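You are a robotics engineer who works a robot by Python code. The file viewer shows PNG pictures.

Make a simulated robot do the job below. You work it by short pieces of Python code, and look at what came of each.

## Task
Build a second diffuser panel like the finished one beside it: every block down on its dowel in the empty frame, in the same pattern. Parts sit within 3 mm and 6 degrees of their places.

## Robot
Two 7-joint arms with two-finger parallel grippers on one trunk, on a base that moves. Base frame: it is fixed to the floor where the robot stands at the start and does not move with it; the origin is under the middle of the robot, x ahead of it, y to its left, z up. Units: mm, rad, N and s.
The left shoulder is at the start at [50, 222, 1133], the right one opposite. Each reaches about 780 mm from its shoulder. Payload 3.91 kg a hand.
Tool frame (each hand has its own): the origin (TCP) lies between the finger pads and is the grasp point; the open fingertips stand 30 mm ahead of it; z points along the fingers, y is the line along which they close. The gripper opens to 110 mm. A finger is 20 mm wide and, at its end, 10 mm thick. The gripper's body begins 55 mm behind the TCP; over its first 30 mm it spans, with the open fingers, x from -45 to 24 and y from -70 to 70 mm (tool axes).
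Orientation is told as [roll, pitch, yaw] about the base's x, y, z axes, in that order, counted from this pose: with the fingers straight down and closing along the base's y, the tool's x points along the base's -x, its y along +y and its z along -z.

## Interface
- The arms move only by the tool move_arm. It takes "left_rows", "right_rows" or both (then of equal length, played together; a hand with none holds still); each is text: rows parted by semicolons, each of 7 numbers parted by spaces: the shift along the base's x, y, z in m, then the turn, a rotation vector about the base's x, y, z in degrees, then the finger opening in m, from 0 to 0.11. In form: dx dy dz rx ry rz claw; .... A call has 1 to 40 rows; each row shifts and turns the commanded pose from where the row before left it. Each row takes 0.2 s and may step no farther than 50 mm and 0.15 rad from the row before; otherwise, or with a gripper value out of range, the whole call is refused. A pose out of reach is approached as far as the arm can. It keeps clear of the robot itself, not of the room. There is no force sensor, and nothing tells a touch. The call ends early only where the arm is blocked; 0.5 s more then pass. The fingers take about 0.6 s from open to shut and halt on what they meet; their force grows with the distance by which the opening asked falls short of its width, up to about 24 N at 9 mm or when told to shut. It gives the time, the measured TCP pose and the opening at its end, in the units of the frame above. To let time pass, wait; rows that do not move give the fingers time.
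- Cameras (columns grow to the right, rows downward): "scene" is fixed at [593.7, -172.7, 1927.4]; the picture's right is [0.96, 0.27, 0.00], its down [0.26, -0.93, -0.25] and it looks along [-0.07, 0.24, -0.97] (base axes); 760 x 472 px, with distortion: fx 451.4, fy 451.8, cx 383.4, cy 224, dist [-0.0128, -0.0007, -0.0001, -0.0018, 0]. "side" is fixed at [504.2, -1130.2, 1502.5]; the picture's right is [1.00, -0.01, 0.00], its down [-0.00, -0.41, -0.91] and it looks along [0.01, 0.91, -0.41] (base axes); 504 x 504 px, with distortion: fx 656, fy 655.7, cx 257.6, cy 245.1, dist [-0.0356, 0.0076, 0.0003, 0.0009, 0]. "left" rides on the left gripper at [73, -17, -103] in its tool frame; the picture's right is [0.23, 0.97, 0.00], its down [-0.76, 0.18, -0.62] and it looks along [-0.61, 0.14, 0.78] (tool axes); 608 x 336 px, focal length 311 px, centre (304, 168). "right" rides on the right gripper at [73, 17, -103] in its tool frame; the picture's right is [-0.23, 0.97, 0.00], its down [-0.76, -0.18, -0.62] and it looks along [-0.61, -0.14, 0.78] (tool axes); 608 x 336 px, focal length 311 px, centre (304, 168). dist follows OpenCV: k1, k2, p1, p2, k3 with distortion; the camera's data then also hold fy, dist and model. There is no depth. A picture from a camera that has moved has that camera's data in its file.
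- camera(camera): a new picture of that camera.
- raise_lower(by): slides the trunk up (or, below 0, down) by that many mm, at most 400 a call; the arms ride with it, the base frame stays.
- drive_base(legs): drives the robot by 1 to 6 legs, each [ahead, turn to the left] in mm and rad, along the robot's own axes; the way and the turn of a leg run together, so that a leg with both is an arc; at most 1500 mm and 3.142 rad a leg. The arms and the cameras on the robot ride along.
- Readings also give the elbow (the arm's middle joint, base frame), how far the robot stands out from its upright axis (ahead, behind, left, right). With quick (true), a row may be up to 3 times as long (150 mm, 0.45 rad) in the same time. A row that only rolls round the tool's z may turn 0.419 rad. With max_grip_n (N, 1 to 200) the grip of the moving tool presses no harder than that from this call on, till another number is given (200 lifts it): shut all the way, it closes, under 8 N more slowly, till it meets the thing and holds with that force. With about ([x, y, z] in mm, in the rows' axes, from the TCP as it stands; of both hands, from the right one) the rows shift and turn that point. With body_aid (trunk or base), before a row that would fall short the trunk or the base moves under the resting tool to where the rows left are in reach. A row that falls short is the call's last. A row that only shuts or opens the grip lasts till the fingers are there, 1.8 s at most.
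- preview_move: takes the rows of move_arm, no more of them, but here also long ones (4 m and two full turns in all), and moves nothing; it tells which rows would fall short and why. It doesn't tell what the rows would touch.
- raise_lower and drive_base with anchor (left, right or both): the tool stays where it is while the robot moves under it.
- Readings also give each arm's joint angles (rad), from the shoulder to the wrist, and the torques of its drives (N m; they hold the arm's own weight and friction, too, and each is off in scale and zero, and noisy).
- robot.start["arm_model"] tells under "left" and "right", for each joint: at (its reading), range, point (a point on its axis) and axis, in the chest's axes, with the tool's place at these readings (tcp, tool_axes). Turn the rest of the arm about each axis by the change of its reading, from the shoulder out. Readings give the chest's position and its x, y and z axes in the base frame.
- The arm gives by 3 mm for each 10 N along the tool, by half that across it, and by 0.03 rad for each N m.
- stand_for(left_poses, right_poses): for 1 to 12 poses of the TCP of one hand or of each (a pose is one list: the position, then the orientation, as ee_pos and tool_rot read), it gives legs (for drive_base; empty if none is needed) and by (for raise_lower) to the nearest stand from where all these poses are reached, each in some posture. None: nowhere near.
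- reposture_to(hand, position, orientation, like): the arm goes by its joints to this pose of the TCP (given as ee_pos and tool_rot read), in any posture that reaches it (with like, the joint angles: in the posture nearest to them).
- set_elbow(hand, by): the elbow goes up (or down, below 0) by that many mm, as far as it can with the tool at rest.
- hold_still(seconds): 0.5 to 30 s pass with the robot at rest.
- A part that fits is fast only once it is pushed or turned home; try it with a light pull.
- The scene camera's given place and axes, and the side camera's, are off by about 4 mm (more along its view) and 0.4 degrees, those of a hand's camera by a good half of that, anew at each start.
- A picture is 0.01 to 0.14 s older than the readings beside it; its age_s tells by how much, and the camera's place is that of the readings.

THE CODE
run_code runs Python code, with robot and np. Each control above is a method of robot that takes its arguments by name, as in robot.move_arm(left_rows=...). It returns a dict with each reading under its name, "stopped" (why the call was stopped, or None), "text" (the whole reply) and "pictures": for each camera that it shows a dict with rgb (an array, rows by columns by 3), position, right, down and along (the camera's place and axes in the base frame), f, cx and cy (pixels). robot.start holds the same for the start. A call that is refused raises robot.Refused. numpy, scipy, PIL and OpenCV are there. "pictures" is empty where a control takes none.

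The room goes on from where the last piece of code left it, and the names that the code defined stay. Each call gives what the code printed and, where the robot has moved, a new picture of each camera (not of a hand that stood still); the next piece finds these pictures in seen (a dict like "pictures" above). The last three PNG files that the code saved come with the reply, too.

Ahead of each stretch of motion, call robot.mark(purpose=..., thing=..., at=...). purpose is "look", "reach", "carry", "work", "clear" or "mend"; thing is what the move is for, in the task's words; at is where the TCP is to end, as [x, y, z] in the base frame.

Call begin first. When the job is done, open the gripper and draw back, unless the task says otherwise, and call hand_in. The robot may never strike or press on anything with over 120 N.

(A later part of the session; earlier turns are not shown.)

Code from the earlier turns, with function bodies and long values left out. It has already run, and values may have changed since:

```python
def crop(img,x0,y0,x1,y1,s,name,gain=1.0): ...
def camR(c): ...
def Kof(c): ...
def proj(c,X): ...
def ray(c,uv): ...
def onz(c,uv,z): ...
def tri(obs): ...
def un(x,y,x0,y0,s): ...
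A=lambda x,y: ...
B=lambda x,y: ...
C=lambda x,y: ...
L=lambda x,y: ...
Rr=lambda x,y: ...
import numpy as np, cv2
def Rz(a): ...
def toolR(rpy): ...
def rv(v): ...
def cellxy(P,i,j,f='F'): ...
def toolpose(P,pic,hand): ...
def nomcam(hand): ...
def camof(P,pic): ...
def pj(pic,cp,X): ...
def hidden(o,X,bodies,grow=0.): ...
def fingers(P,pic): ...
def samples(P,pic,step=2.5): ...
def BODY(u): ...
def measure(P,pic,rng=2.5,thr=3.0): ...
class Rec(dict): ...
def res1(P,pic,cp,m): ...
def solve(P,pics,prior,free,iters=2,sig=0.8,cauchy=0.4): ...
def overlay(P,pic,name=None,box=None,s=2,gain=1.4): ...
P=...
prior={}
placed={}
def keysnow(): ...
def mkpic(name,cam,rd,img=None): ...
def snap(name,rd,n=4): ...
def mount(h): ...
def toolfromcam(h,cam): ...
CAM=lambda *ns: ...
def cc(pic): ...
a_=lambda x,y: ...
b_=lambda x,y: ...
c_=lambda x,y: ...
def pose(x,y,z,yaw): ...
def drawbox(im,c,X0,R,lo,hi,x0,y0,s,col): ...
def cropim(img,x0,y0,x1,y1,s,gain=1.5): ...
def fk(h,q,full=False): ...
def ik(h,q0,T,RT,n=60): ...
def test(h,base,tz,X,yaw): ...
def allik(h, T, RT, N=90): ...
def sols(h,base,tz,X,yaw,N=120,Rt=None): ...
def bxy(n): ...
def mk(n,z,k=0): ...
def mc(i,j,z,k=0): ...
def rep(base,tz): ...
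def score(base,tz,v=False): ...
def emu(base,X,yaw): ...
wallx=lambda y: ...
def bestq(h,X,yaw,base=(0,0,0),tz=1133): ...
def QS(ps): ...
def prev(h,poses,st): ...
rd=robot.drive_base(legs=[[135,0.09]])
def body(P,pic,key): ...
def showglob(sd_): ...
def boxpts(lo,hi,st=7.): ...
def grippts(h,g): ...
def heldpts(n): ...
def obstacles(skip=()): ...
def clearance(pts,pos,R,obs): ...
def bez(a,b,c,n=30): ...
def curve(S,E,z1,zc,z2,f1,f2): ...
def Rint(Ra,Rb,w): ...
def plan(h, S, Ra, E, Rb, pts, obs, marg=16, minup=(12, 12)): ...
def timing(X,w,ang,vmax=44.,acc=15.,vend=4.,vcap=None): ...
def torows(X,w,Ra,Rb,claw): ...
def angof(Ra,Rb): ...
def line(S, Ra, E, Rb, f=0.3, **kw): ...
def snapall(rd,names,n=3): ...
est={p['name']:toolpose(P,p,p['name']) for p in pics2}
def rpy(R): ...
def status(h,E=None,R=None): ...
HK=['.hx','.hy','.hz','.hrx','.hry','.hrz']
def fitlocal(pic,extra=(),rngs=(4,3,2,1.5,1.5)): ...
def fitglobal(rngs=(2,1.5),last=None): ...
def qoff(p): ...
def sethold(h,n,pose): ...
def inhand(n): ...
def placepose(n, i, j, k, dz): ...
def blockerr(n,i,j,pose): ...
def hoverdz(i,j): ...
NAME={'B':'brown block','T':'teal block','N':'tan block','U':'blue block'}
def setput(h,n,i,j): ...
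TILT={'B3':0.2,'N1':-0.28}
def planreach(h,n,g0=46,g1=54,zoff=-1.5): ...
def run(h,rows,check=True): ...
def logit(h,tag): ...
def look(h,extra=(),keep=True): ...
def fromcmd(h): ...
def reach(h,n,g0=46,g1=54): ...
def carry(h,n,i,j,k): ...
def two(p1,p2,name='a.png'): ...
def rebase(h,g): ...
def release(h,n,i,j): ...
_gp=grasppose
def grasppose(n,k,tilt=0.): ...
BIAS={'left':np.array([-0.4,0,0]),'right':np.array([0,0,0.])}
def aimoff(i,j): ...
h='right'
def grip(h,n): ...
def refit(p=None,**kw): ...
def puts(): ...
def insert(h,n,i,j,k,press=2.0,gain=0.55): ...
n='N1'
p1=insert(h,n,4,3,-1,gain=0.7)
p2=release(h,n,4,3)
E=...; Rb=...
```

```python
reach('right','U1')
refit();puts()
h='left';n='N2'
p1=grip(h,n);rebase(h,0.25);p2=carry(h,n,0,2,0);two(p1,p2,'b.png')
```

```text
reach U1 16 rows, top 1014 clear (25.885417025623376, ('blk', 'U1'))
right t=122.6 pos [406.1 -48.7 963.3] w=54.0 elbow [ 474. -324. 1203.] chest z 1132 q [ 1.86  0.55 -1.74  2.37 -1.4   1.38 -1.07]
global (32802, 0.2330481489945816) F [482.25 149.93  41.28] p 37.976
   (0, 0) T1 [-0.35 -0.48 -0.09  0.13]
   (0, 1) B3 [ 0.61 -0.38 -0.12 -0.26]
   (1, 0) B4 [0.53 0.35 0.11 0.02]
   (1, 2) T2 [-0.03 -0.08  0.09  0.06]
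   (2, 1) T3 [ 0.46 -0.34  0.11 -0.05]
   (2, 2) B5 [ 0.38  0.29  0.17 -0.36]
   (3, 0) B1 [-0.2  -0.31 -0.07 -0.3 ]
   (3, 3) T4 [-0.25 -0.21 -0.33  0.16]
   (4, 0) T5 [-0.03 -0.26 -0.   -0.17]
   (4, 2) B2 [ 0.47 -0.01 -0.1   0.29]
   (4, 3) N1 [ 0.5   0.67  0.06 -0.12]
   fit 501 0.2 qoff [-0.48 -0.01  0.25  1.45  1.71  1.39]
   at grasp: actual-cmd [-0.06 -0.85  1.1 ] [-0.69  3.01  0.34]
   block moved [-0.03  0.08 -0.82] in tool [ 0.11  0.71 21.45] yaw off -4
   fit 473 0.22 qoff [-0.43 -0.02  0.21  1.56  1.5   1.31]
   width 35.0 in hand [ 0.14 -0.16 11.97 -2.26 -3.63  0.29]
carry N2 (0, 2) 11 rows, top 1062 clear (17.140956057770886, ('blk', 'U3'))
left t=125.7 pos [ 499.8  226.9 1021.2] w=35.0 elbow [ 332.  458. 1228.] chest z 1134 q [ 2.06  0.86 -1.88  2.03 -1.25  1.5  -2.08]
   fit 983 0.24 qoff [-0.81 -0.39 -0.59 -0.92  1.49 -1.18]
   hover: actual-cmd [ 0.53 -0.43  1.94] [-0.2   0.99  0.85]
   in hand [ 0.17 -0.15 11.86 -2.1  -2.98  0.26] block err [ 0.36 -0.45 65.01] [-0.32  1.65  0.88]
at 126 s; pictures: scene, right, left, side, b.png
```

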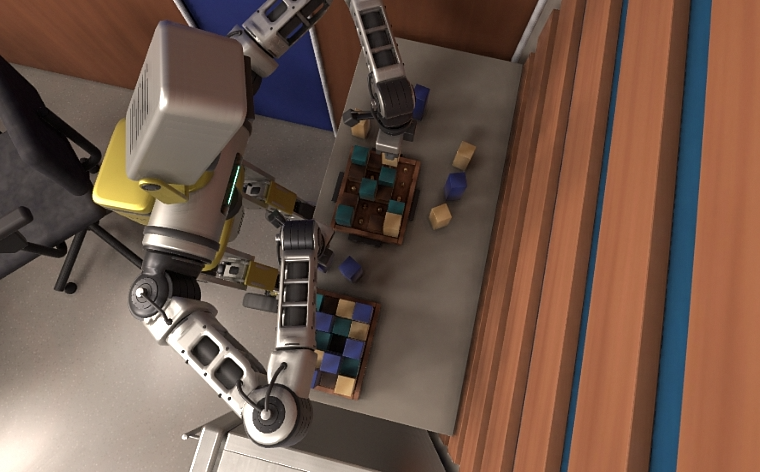

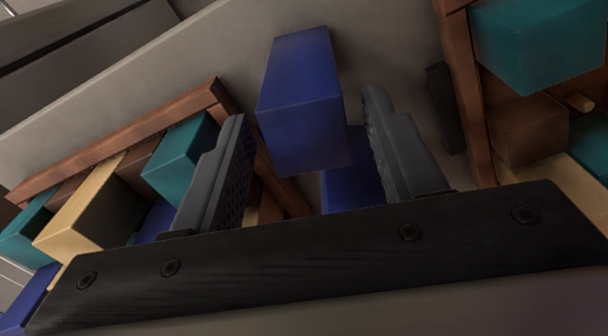

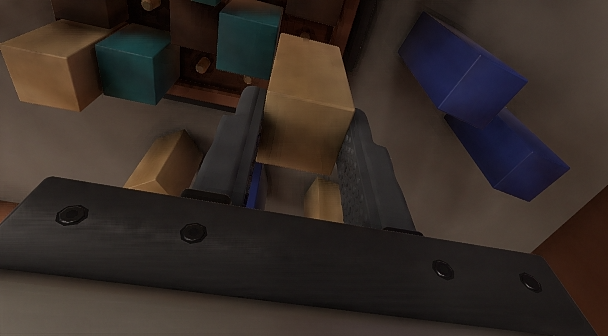

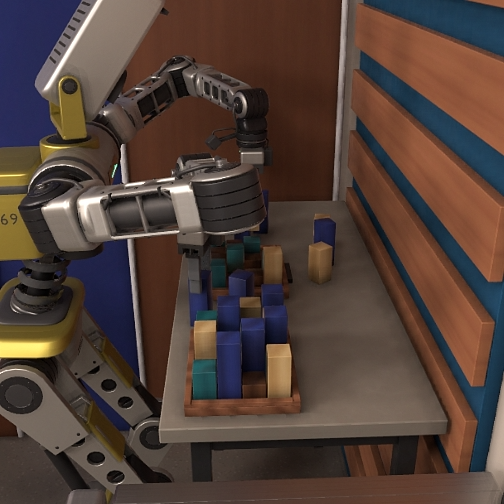

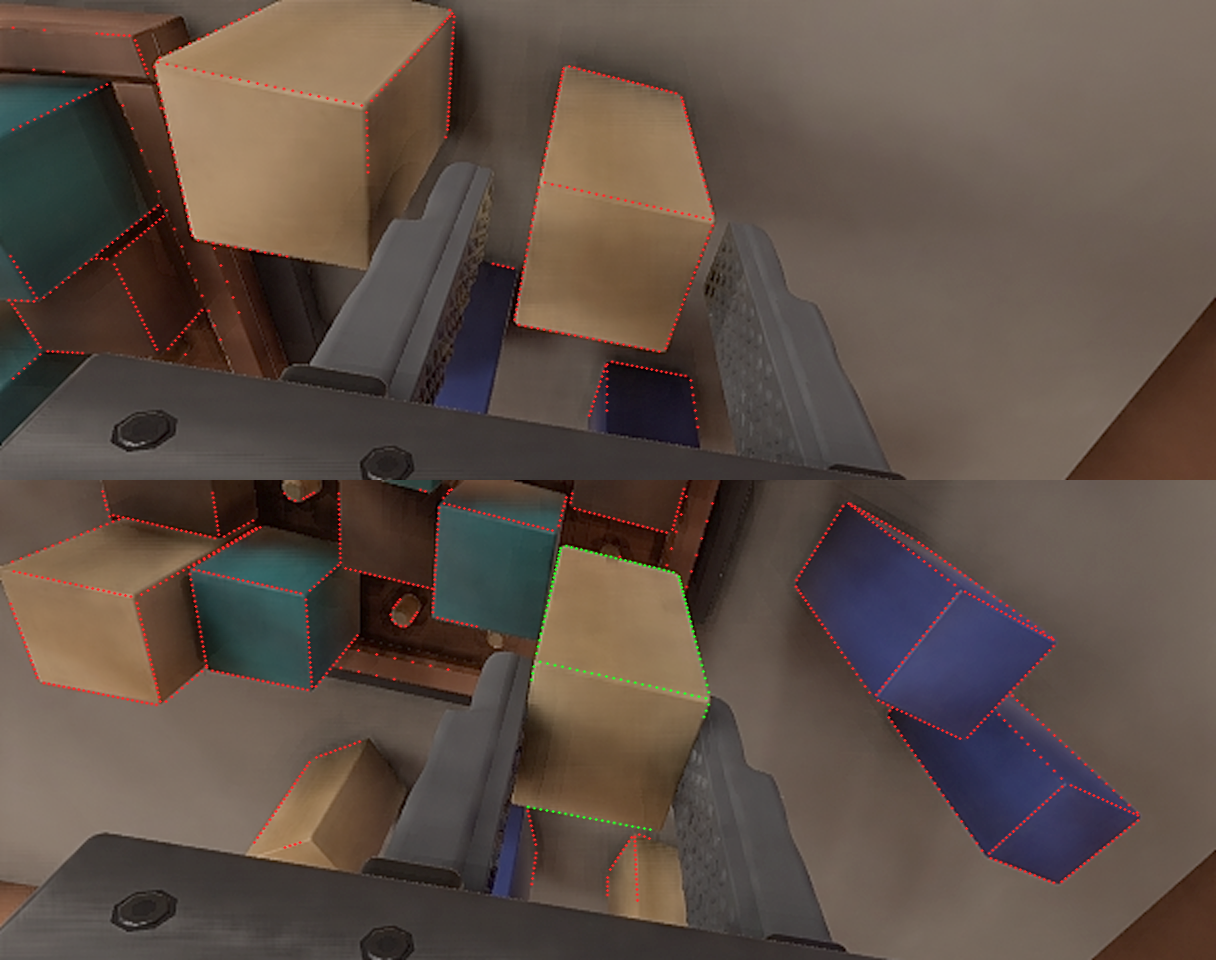

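```python
BIAS['left']=np.array([-0.15,0,0])
p1=insert(h,n,0,2,0);p2=release(h,n,0,2);rebase(h,0.4);two(p1,p2)
n='N3'
reach(h,n);p1=grip(h,n);rebase(h,0.2);p2=carry(h,n,2,0,0);two(p1,p2,'b.png')
```

```text
insert N2 (0, 2) room [(4.422624269304357, ('put', 1, 2)), (4.412663828043925, ('put', 1, 2))]
left t=127.9 pos [498.3 227.7 955.4] w=35.0 elbow [ 340.  460. 1203.] chest z 1131 q [ 1.95  0.86 -1.97  2.06 -1.4   1.36 -2.05]
   fit 834 0.31 qoff [-0.42 -0.24 -0.36  1.01  0.35  0.26]
   seated: actual-cmd [ 0.31 -0.09  1.57] [-0.03  1.32  0.74]
   block err [-0.19  0.14 -0.61] [0.48 9.3  1.24] slip [-0.22 -0.02  0.18 -0.45  7.98 -0.5 ] torques [8.88, -1.68, 4.27, -1.16, -0.25, -0.23, -0.03]
   fit 874 0.33 qoff [-0.36  0.3  -0.77  1.34 -0.04  0.11]
   released: actual-cmd [ 1.07  0.07 -0.63] [-0.43  4.49  0.49]
   put c02 [-0.04  0.16 -0.16 -0.07]
reach N3 10 rows, top 998 clear (16.797742935481867, ('blk', 'U3'))
left t=131.4 pos [395.8 310.6 939.2] w=54.1 elbow [ 206.  529. 1152.] chest z 1133 q [ 1.99  1.39 -2.03  2.42 -1.56  1.49 -2.33]
   fit 447 0.23 qoff [ 0.12  0.17 -0.23  1.22  1.39  0.41]
   at grasp: actual-cmd [0.37 1.26 0.16] [ 5.58 -2.04  3.47]
   block moved [-0.19  0.02  1.23] in tool [ 0.45 -1.42 20.65] yaw off -2
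   fit 416 0.21 qoff [-0.11  0.5  -0.84  0.55  0.68  0.2 ]
   width 35.2 in hand [ 0.66 -0.28 11.29  2.31 -0.6  -1.31]
carry N3 (2, 0) 10 rows, top 1042 clear (20.280649595098982, ('put', 0, 0))
left t=134.7 pos [ 426.3  148.2 1018.3] w=35.2 elbow [ 358.  424. 1254.] chest z 1131 q [ 2.13  0.69 -1.84  2.26 -1.18  1.38 -1.71]
   fit 869 0.26 qoff [-0.37  0.14 -0.63 -0.11 -0.14 -0.38]
   hover: actual-cmd [-0.2   0.56 -0.07] [ 0.53  0.67 -2.05]
   in hand [ 0.71 -0.21 11.04  3.09  0.15 -1.7 ] block err [-0.36  0.61 63.15] [-0.22  1.4  -1.65]
at 135 s; pictures: scene, left, side, a.png, b.png
```

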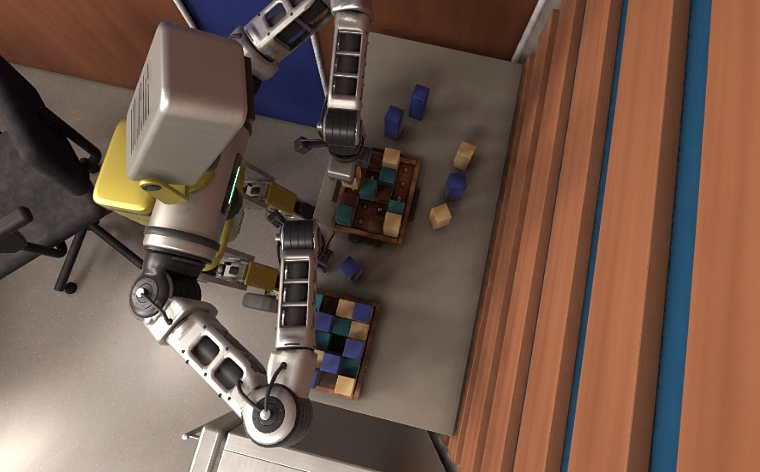

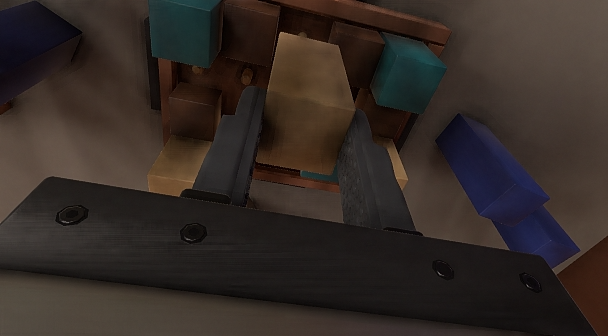

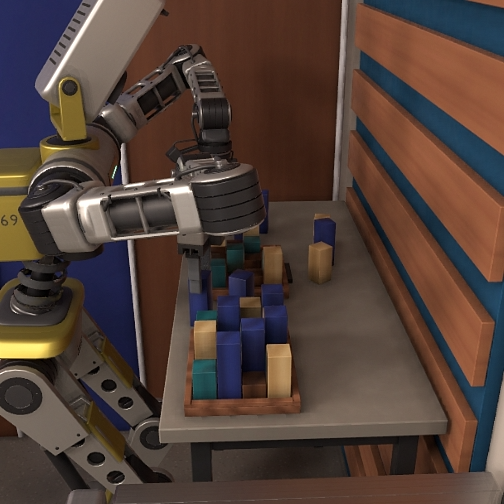

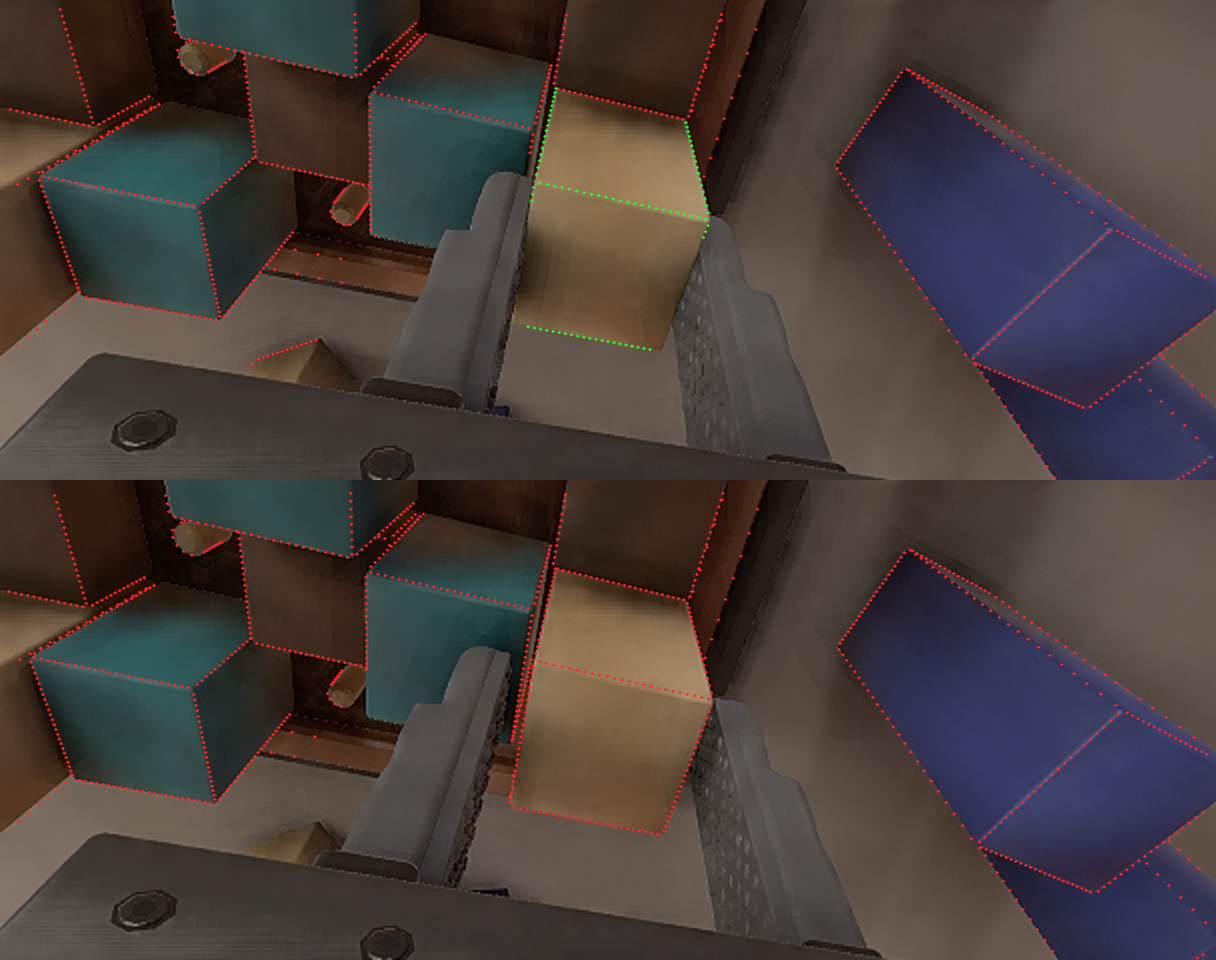

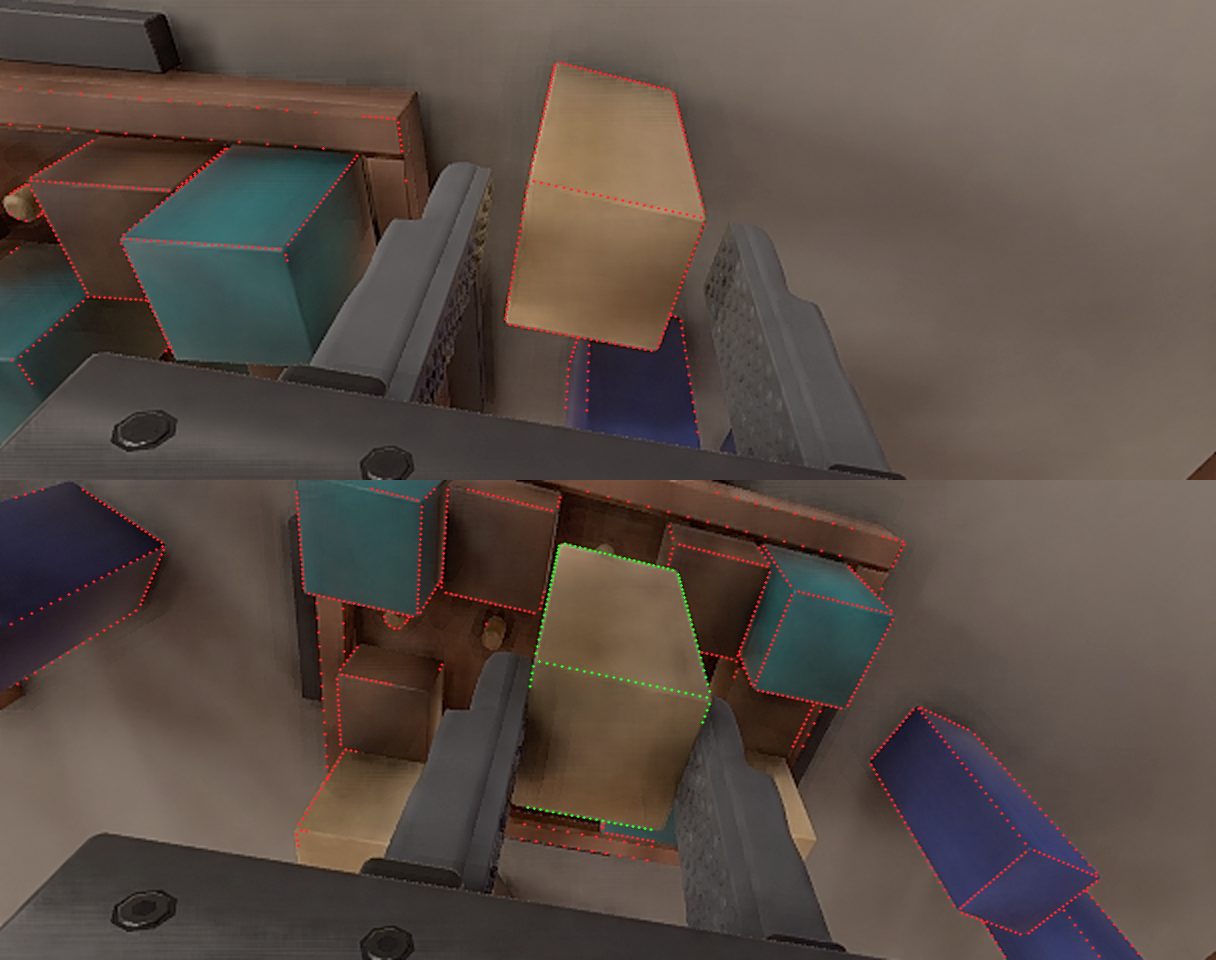

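```python
p1=insert(h,n,2,0,0);p2=release(h,n,2,0);rebase(h,0.4);two(p1,p2)
n='N4'
reach(h,n);p1=grip(h,n);rebase(h,0.2);p2=carry(h,n,1,3,0);two(p1,p2,'b.png')
```

```text
insert N3 (2, 0) room [(10.5982077267084, ('put', 2, 1)), (11.590127719718035, ('put', 2, 1))]
left t=137.0 pos [426.8 148.  954.5] w=35.2 elbow [ 376.  417. 1233.] chest z 1131 q [ 2.01  0.65 -1.96  2.31 -1.38  1.26 -1.64]
   fit 801 0.24 qoff [-1.    0.31  0.33  0.14  0.62 -0.33]
   seated: actual-cmd [0.18 0.03 2.18] [ 0.81 -3.19 -2.95]
   block err [0.18 0.04 0.39] [-0.28 -4.64 -2.95] slip [ 0.13 -0.   -0.2   0.96 -1.42 -0.  ] torques [6.79, -1.64, 2.75, 0.04, 0.15, -0.42, 0.04]
   fit 764 0.26 qoff [ 0.06  0.49  0.24  0.05  0.23 -0.39]
   released: actual-cmd [-0.03 -0.22 -1.23] [ 2.05 -1.61 -3.47]
   put c20 [-0.03  0.11  0.25 -3.02]
reach N4 13 rows, top 1007 clear (22.81527983753265, ('put', 2, 0))
left t=140.6 pos [663.8 296.8 940.5] w=54.0 elbow [ 402.  409. 1178.] chest z 1133 q [ 1.77  0.61 -1.94  1.23 -1.33  1.39 -2.84]
   fit 343 0.22 qoff [-0.2   0.34 -0.62  0.58  0.32  0.25]
   at grasp: actual-cmd [-1.71  0.31  0.29] [ 1.33 -0.84 -0.6 ]
   block moved [ 0.28 -0.04 -2.76] in tool [-2.   -0.03 20.79] yaw off -2
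   fit 320 0.19 qoff [-0.36  0.61 -0.47 -0.05 -0.01 -0.02]
   width 35.2 in hand [-1.89 -0.16 11.23  0.71  0.45 -0.27]
carry N4 (1, 3) 10 rows, top 1067 clear (24.63425419916459, ('blk', 'U5'))
left t=143.8 pos [ 535.7  189.6 1043. ] w=35.2 elbow [ 363.  422. 1245.] chest z 1131 q [ 2.09  0.68 -1.88  1.85 -1.18  1.49 -2.1 ]
   fit 647 0.21 qoff [-0.41  0.56 -0.45  0.47  1.56  0.  ]
   hover: actual-cmd [-0.48 -0.13 -0.37] [-1.26  0.32  2.1 ]
   in hand [-1.8  -0.14 11.11  1.14  0.89 -0.62] block err [-0.64 -0.24 87.83] [-1.67  0.82  2.46]
at 144 s; pictures: scene, left, side, a.png, b.png
```

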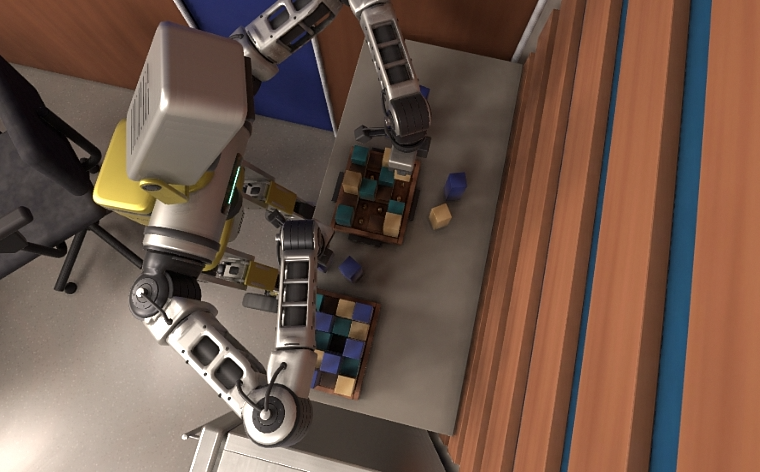

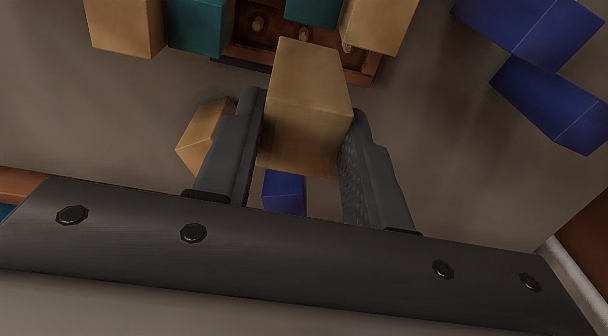

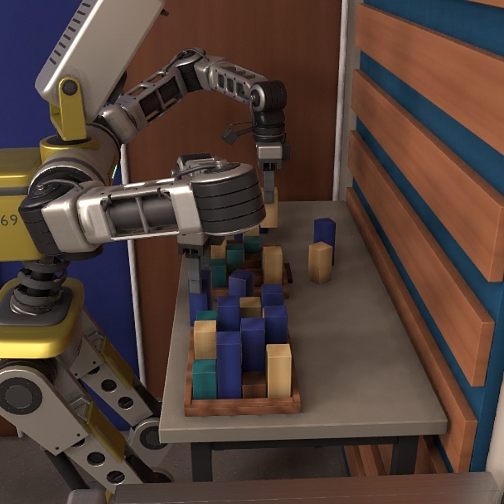

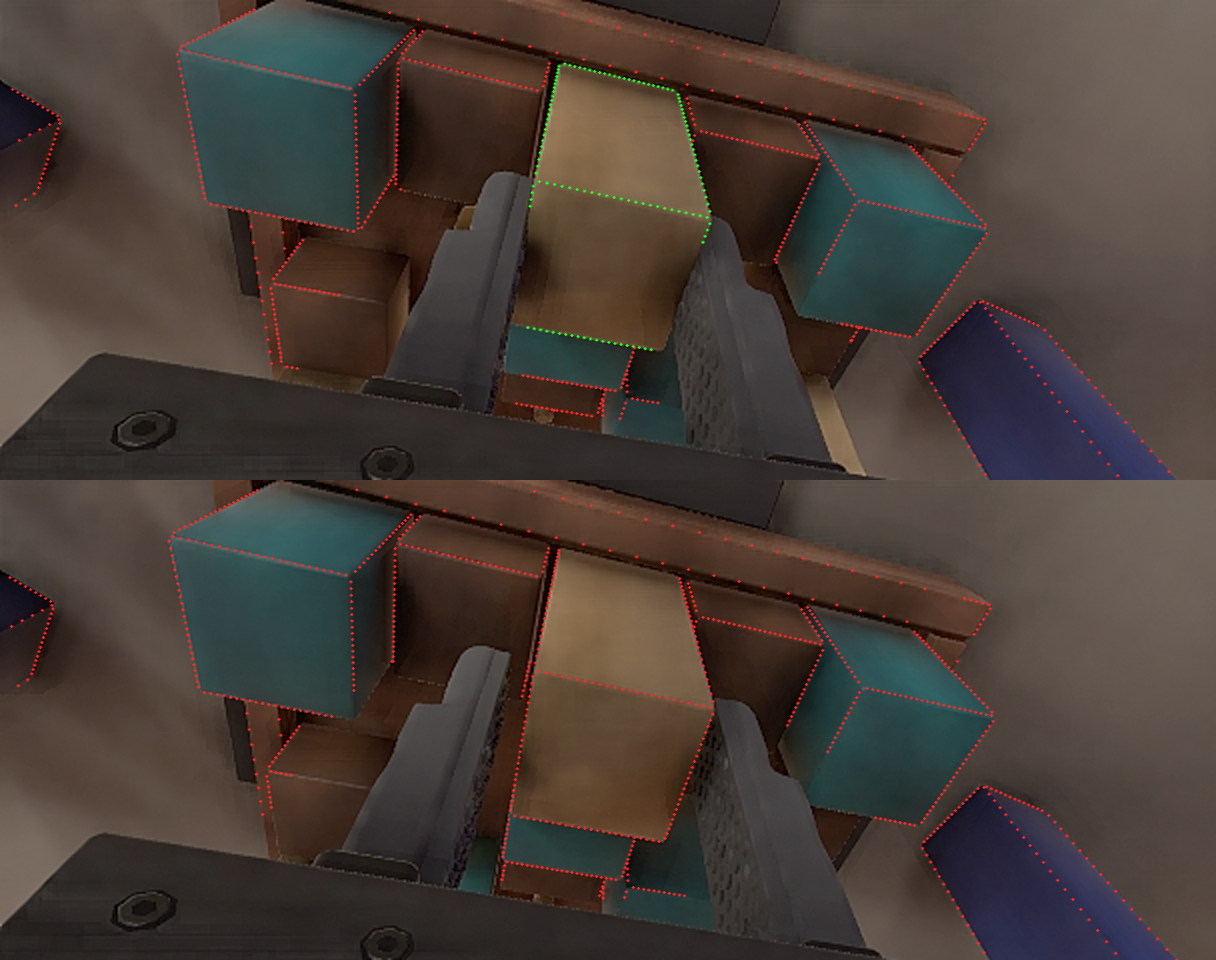

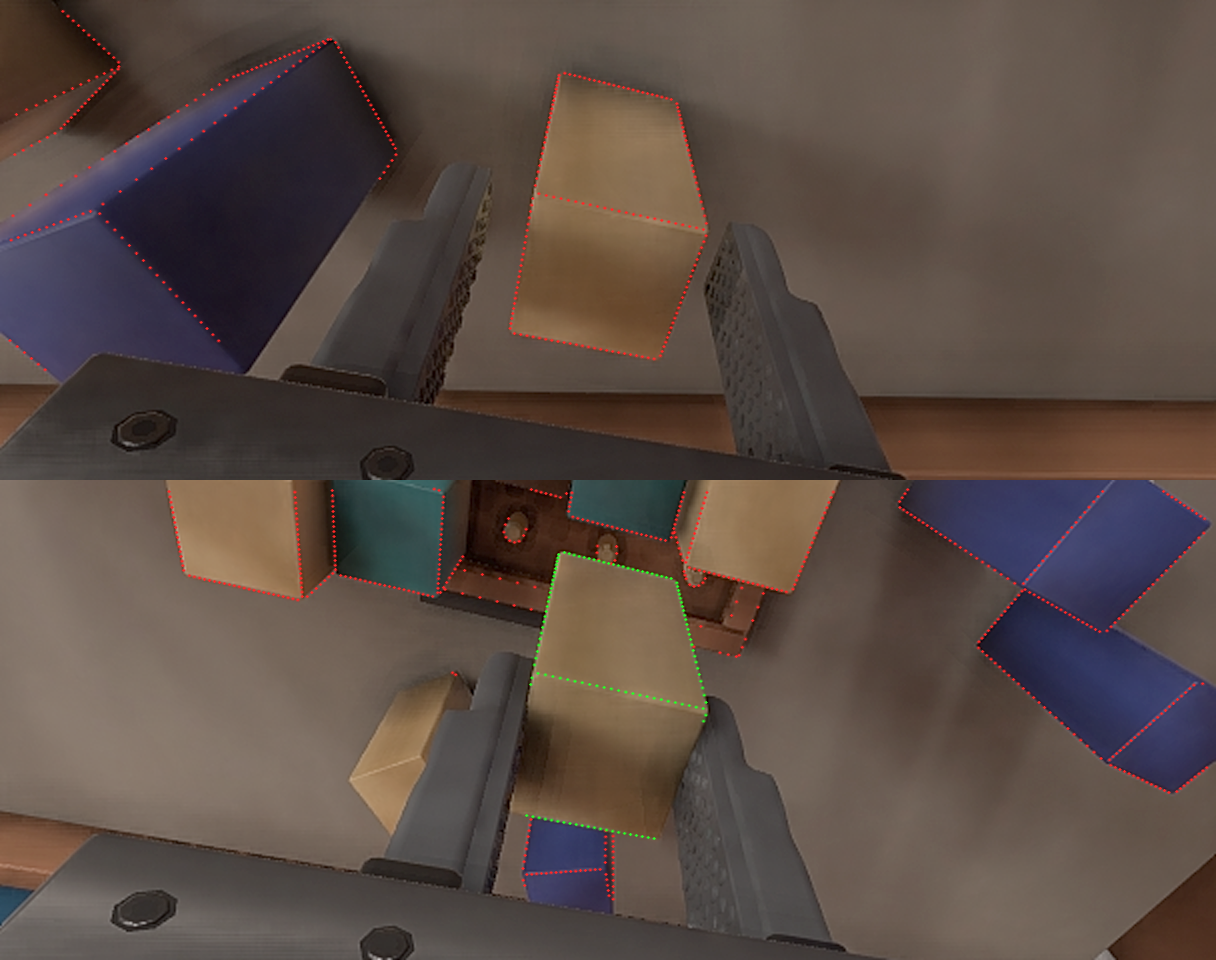

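```python
p1=insert(h,n,1,3,0);p2=release(h,n,1,3);rebase(h,0.4);two(p1,p2)
n='N5'
reach(h,n);p1=grip(h,n);rebase(h,0.2);p2=carry(h,n,3,1,0);two(p1,p2,'b.png')
```

```text
insert N4 (1, 3) room [(8.500987700374964, ('put', 0, 2)), (8.498384455559894, ('put', 0, 2))]
left t=146.5 pos [537.4 189.6 955.4] w=35.2 elbow [ 382.  424. 1215.] chest z 1134 q [ 1.93  0.67 -1.98  1.9  -1.36  1.32 -2.05]
   fit 670 0.28 qoff [-1.    0.57 -0.38 -0.5   0.27 -0.43]
   seated: actual-cmd [ 0.16 -0.26  1.53] [-1.   -1.8   1.83]
   block err [ 0.4  -0.48 -0.13] [-1.85 -3.48  1.  ] slip [ 0.16 -0.07 -0.34  0.78 -1.73  0.84] torques [9.97, -0.85, 4.71, -1.2, -0.12, -0.44, 0.0]
   fit 677 0.25 qoff [-0.44  0.86 -0.37 -0.07  0.41 -0.41]
   released: actual-cmd [ 1.21 -0.24 -0.27] [-0.72 -0.87  1.57]
   put c13 [ 0.02 -0.38  0.09 -0.66]
reach N5 10 rows, top 998 clear (22.55402035640809, ('put', 1, 3))
left t=149.7 pos [646.4 129.9 940.5] w=54.1 elbow [ 441.  322. 1192.] chest z 1133 q [ 1.81  0.28 -1.97  1.29 -1.25  1.33 -1.68]
   fit 302 0.26 qoff [-0.44 -0.38 -0.26 -0.06  1.06 -0.02]
   at grasp: actual-cmd [ 0.09 -1.32  1.48] [ 0.31  2.5  -1.75]
   block moved [-0.56 -0.77 -0.33] in tool [ 0.16  0.78 21.98] yaw off 1
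   fit 259 0.23 qoff [-0.43 -0.42 -0.22  0.15  0.12 -0.01]
   width 35.2 in hand [ 0.2  -0.14 12.6  -0.13 -2.75 -1.3 ]
carry N5 (3, 1) 11 rows, top 1068 clear (25.397160178868802, ('put', 4, 3))
left t=153.3 pos [ 464.8  112.4 1044. ] w=35.2 elbow [ 382.  389. 1267.] chest z 1133 q [ 2.12  0.53 -1.79  2.05 -1.12  1.42 -1.76]
   fit 929 0.23 qoff [-0.69  0.22 -0.14  1.06 -1.08 -0.21]
   hover: actual-cmd [-0.9   1.11 -0.5 ] [ 0.67 -1.48  0.25]
   in hand [ 0.28 -0.2  12.5  -0.51 -2.   -0.7 ] block err [-0.9   1.13 87.68] [ 0.99 -0.76 -0.35]
at 153 s; pictures: scene, left, side, a.png, b.png
```

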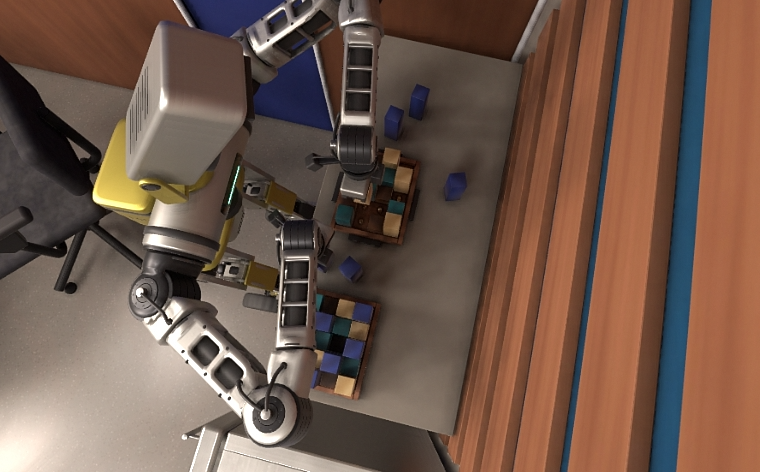

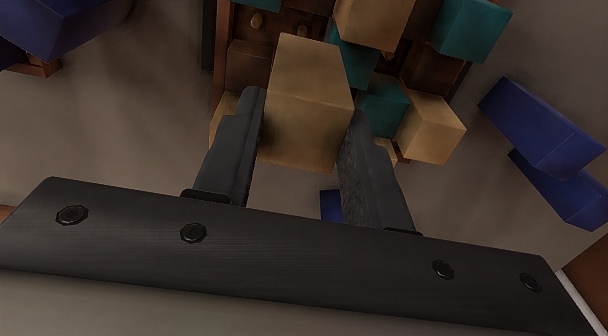

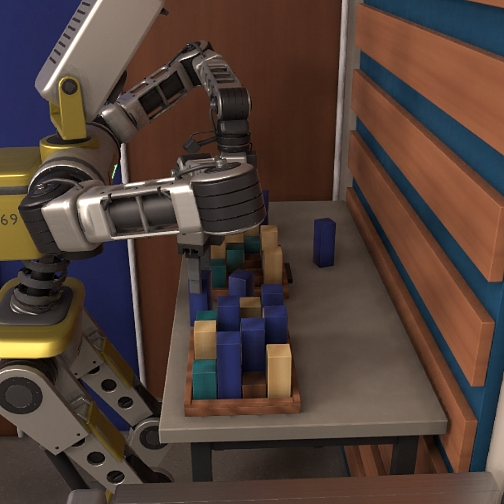

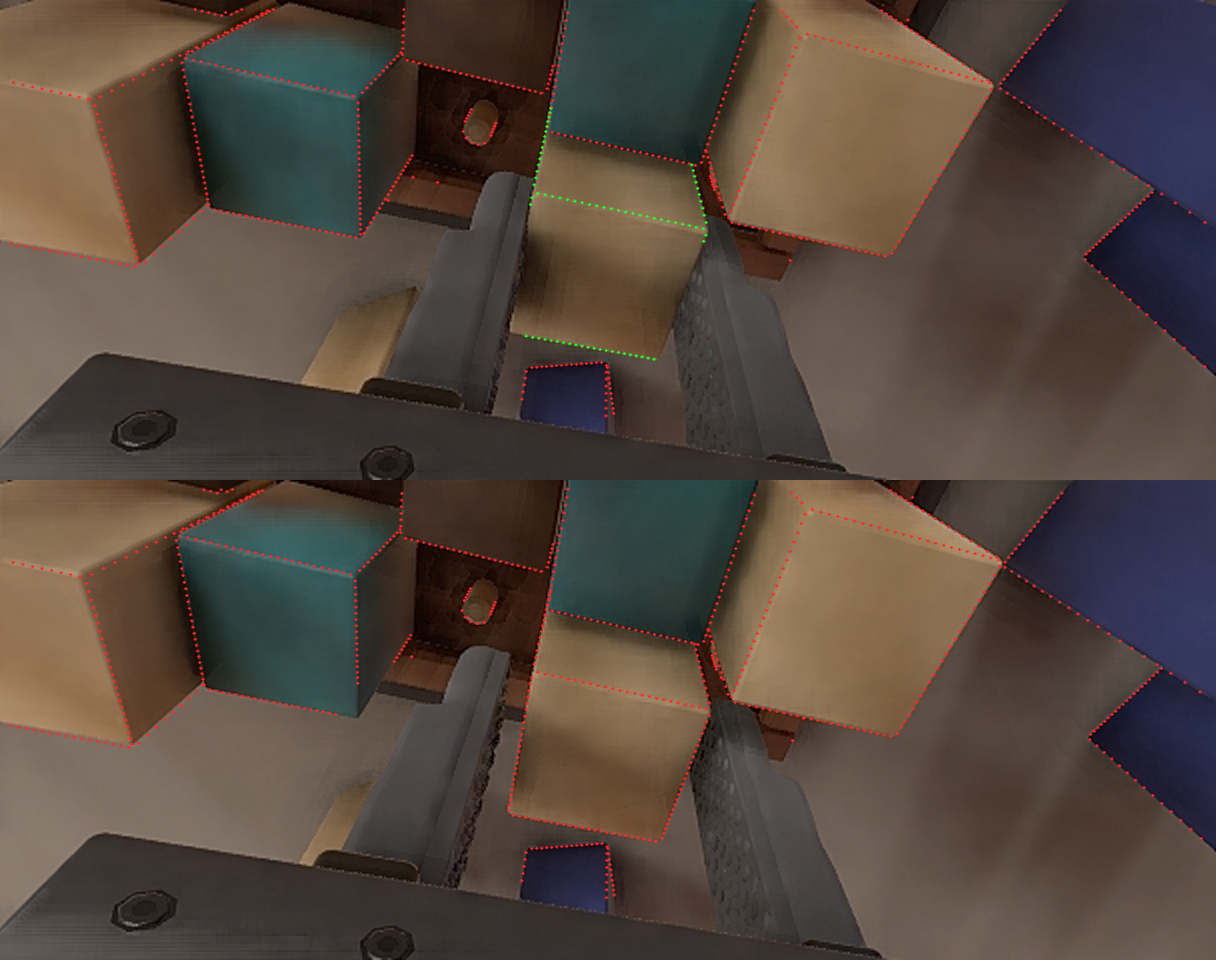

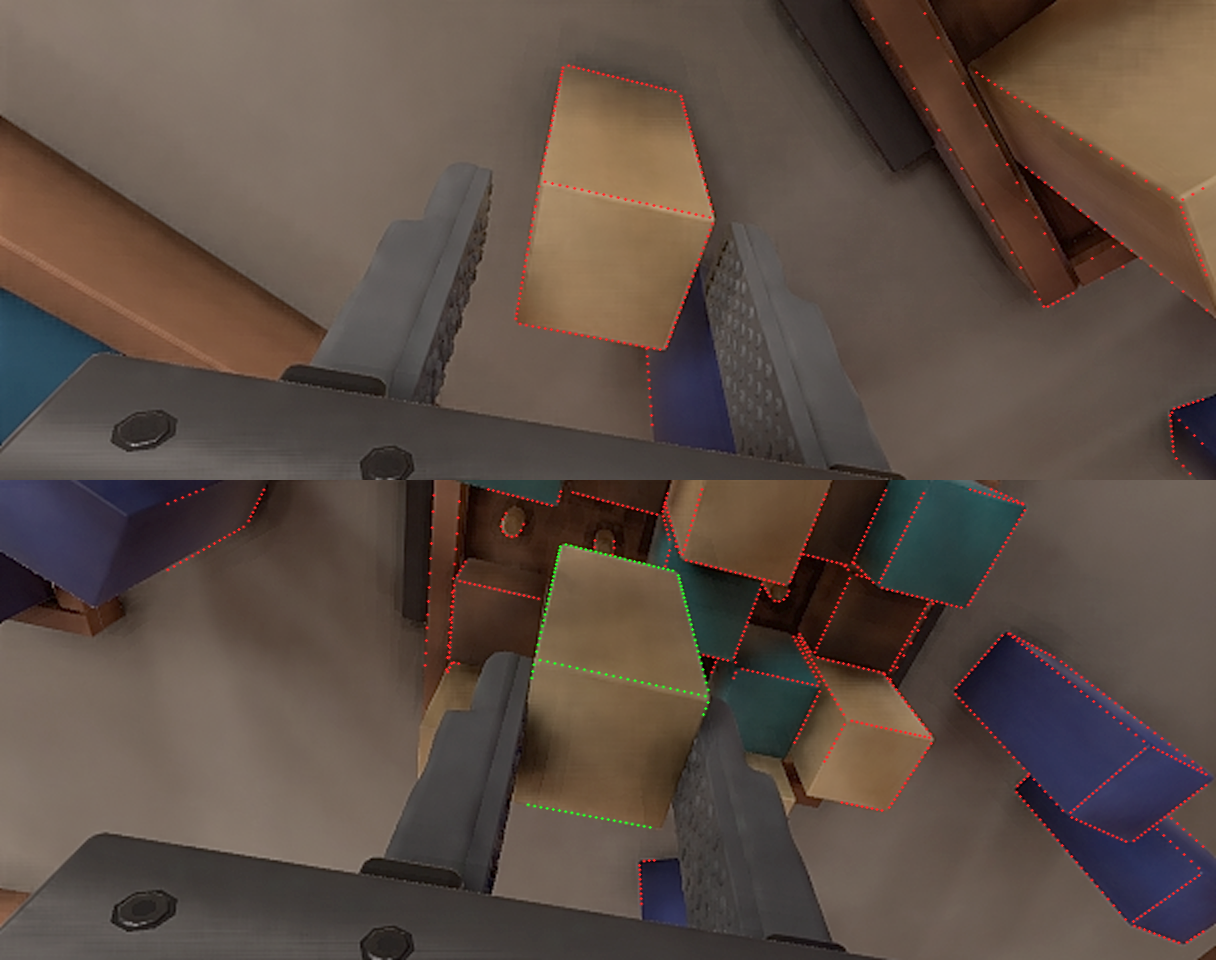

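```python
p1=insert(h,n,3,1,0,gain=0.6);p2=release(h,n,3,1);rebase(h,0.4);two(p1,p2)
refit();puts()
n='U5'
reach(h,n);p1=grip(h,n);rebase(h,0.2);p2=carry(h,n,2,3,0);two(p1,p2,'b.png')
```

```text
insert N5 (3, 1) room [(4.979364497232247, ('put', 2, 1)), (4.976669652959892, ('put', 2, 1))]
left t=155.8 pos [465.8 110.5 956.2] w=35.2 elbow [ 405.  382. 1231.] chest z 1133 q [ 1.97  0.5  -1.93  2.11 -1.35  1.26 -1.68]
   fit 975 0.26 qoff [-0.47  0.99 -0.13  0.08 -0.22  0.06]
   seated: actual-cmd [0.5  0.11 1.93] [ 0.38 -1.47 -0.1 ]
   block err [ 0.09 -0.06  0.26] [-0.29  3.76  0.04] slip [-0.08 -0.03 -0.32  0.62  5.25 -0.14] torques [9.25, -0.18, 4.09, -0.93, -0.17, -0.25, 0.01]
   fit 1013 0.26 qoff [ 0.06  0.07 -0.3   0.25 -1.07 -1.15]
   released: actual-cmd [0.3  0.41 0.15] [ 0.03 -2.43 -0.35]
   put c31 [0.17 0.11 0.21 1.69]
global (45896, 0.23049275138592243) F [482.38 149.87  41.35] p 37.975
   (0, 0) T1 [-0.36 -0.5  -0.07 -0.09]
   (0, 1) B3 [ 0.5  -0.42  0.   -0.28]
   (0, 2) N2 [-0.06  0.13  0.03 -0.13]
   (1, 0) B4 [0.5  0.3  0.1  0.09]
   (1, 2) T2 [ 0.42 -0.31 -0.09 -0.  ]
   (1, 3) N4 [ 0.29 -0.44  0.06 -0.44]
   (2, 0) N3 [ 0.16  0.26  0.16 -0.1 ]
   (2, 1) T3 [ 0.47 -0.38  0.13  0.01]
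   (2, 2) B5 [ 0.5   0.31  0.12 -0.37]
   (3, 0) B1 [-0.19 -0.26  0.   -0.26]
   (3, 1) N5 [0.27 0.16 0.22 0.12]
   (3, 3) T4 [-0.19 -0.35 -0.26  0.  ]
   (4, 0) T5 [-0.03 -0.17  0.1  -0.05]
   (4, 2) B2 [ 0.44 -0.03 -0.12  0.34]
   (4, 3) N1 [ 0.43 -0.05 -0.36  0.18]
reach U5 12 rows, top 1013 clear (25.25155721043917, ('blk', 'U5'))
left t=159.2 pos [661.6 206.7 964.6] w=53.9 elbow [ 427.  365. 1193.] chest z 1132 q [ 1.83  0.44 -1.94  1.25 -1.27  1.41 -2.11]
   fit 164 0.12 qoff [ 0.05  0.14 -0.39 -0.02  0.8   0.01]
   at grasp: actual-cmd [ 0.06 -1.25  0.32] [-0.29  0.53 -0.39]
   block moved [-0.2  -0.55 -2.01] in tool [-0.03  0.75 20.83] yaw off -2
   fit 120 0.12 qoff [ 0.  0.  0. -0. -0. -0.]
   width 35.2 in hand [-0.08  0.03 11.39 -1.14 -0.58 -0.41]
carry U5 (2, 3) 10 rows, top 1092 clear (31.198811144109015, ('put', 1, 3))
left t=162.5 pos [ 541.3  153.1 1069.2] w=35.2 elbow [ 383.  392. 1262.] chest z 1132 q [ 2.09  0.56 -1.81  1.76 -1.13  1.54 -2.05]
   fit 520 0.14 qoff [-0.37 -0.17  0.25  0.34  0.62  0.78]
   hover: actual-cmd [1.22 0.49 0.67] [-0.69  0.48  2.02]
   in hand [-0.22 -0.17 11.53  0.15  0.28  0.18] block err [ 1.23  0.08 88.57] [-1.95  1.37  1.42]
at 163 s; pictures: scene, left, side, a.png, b.png
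```

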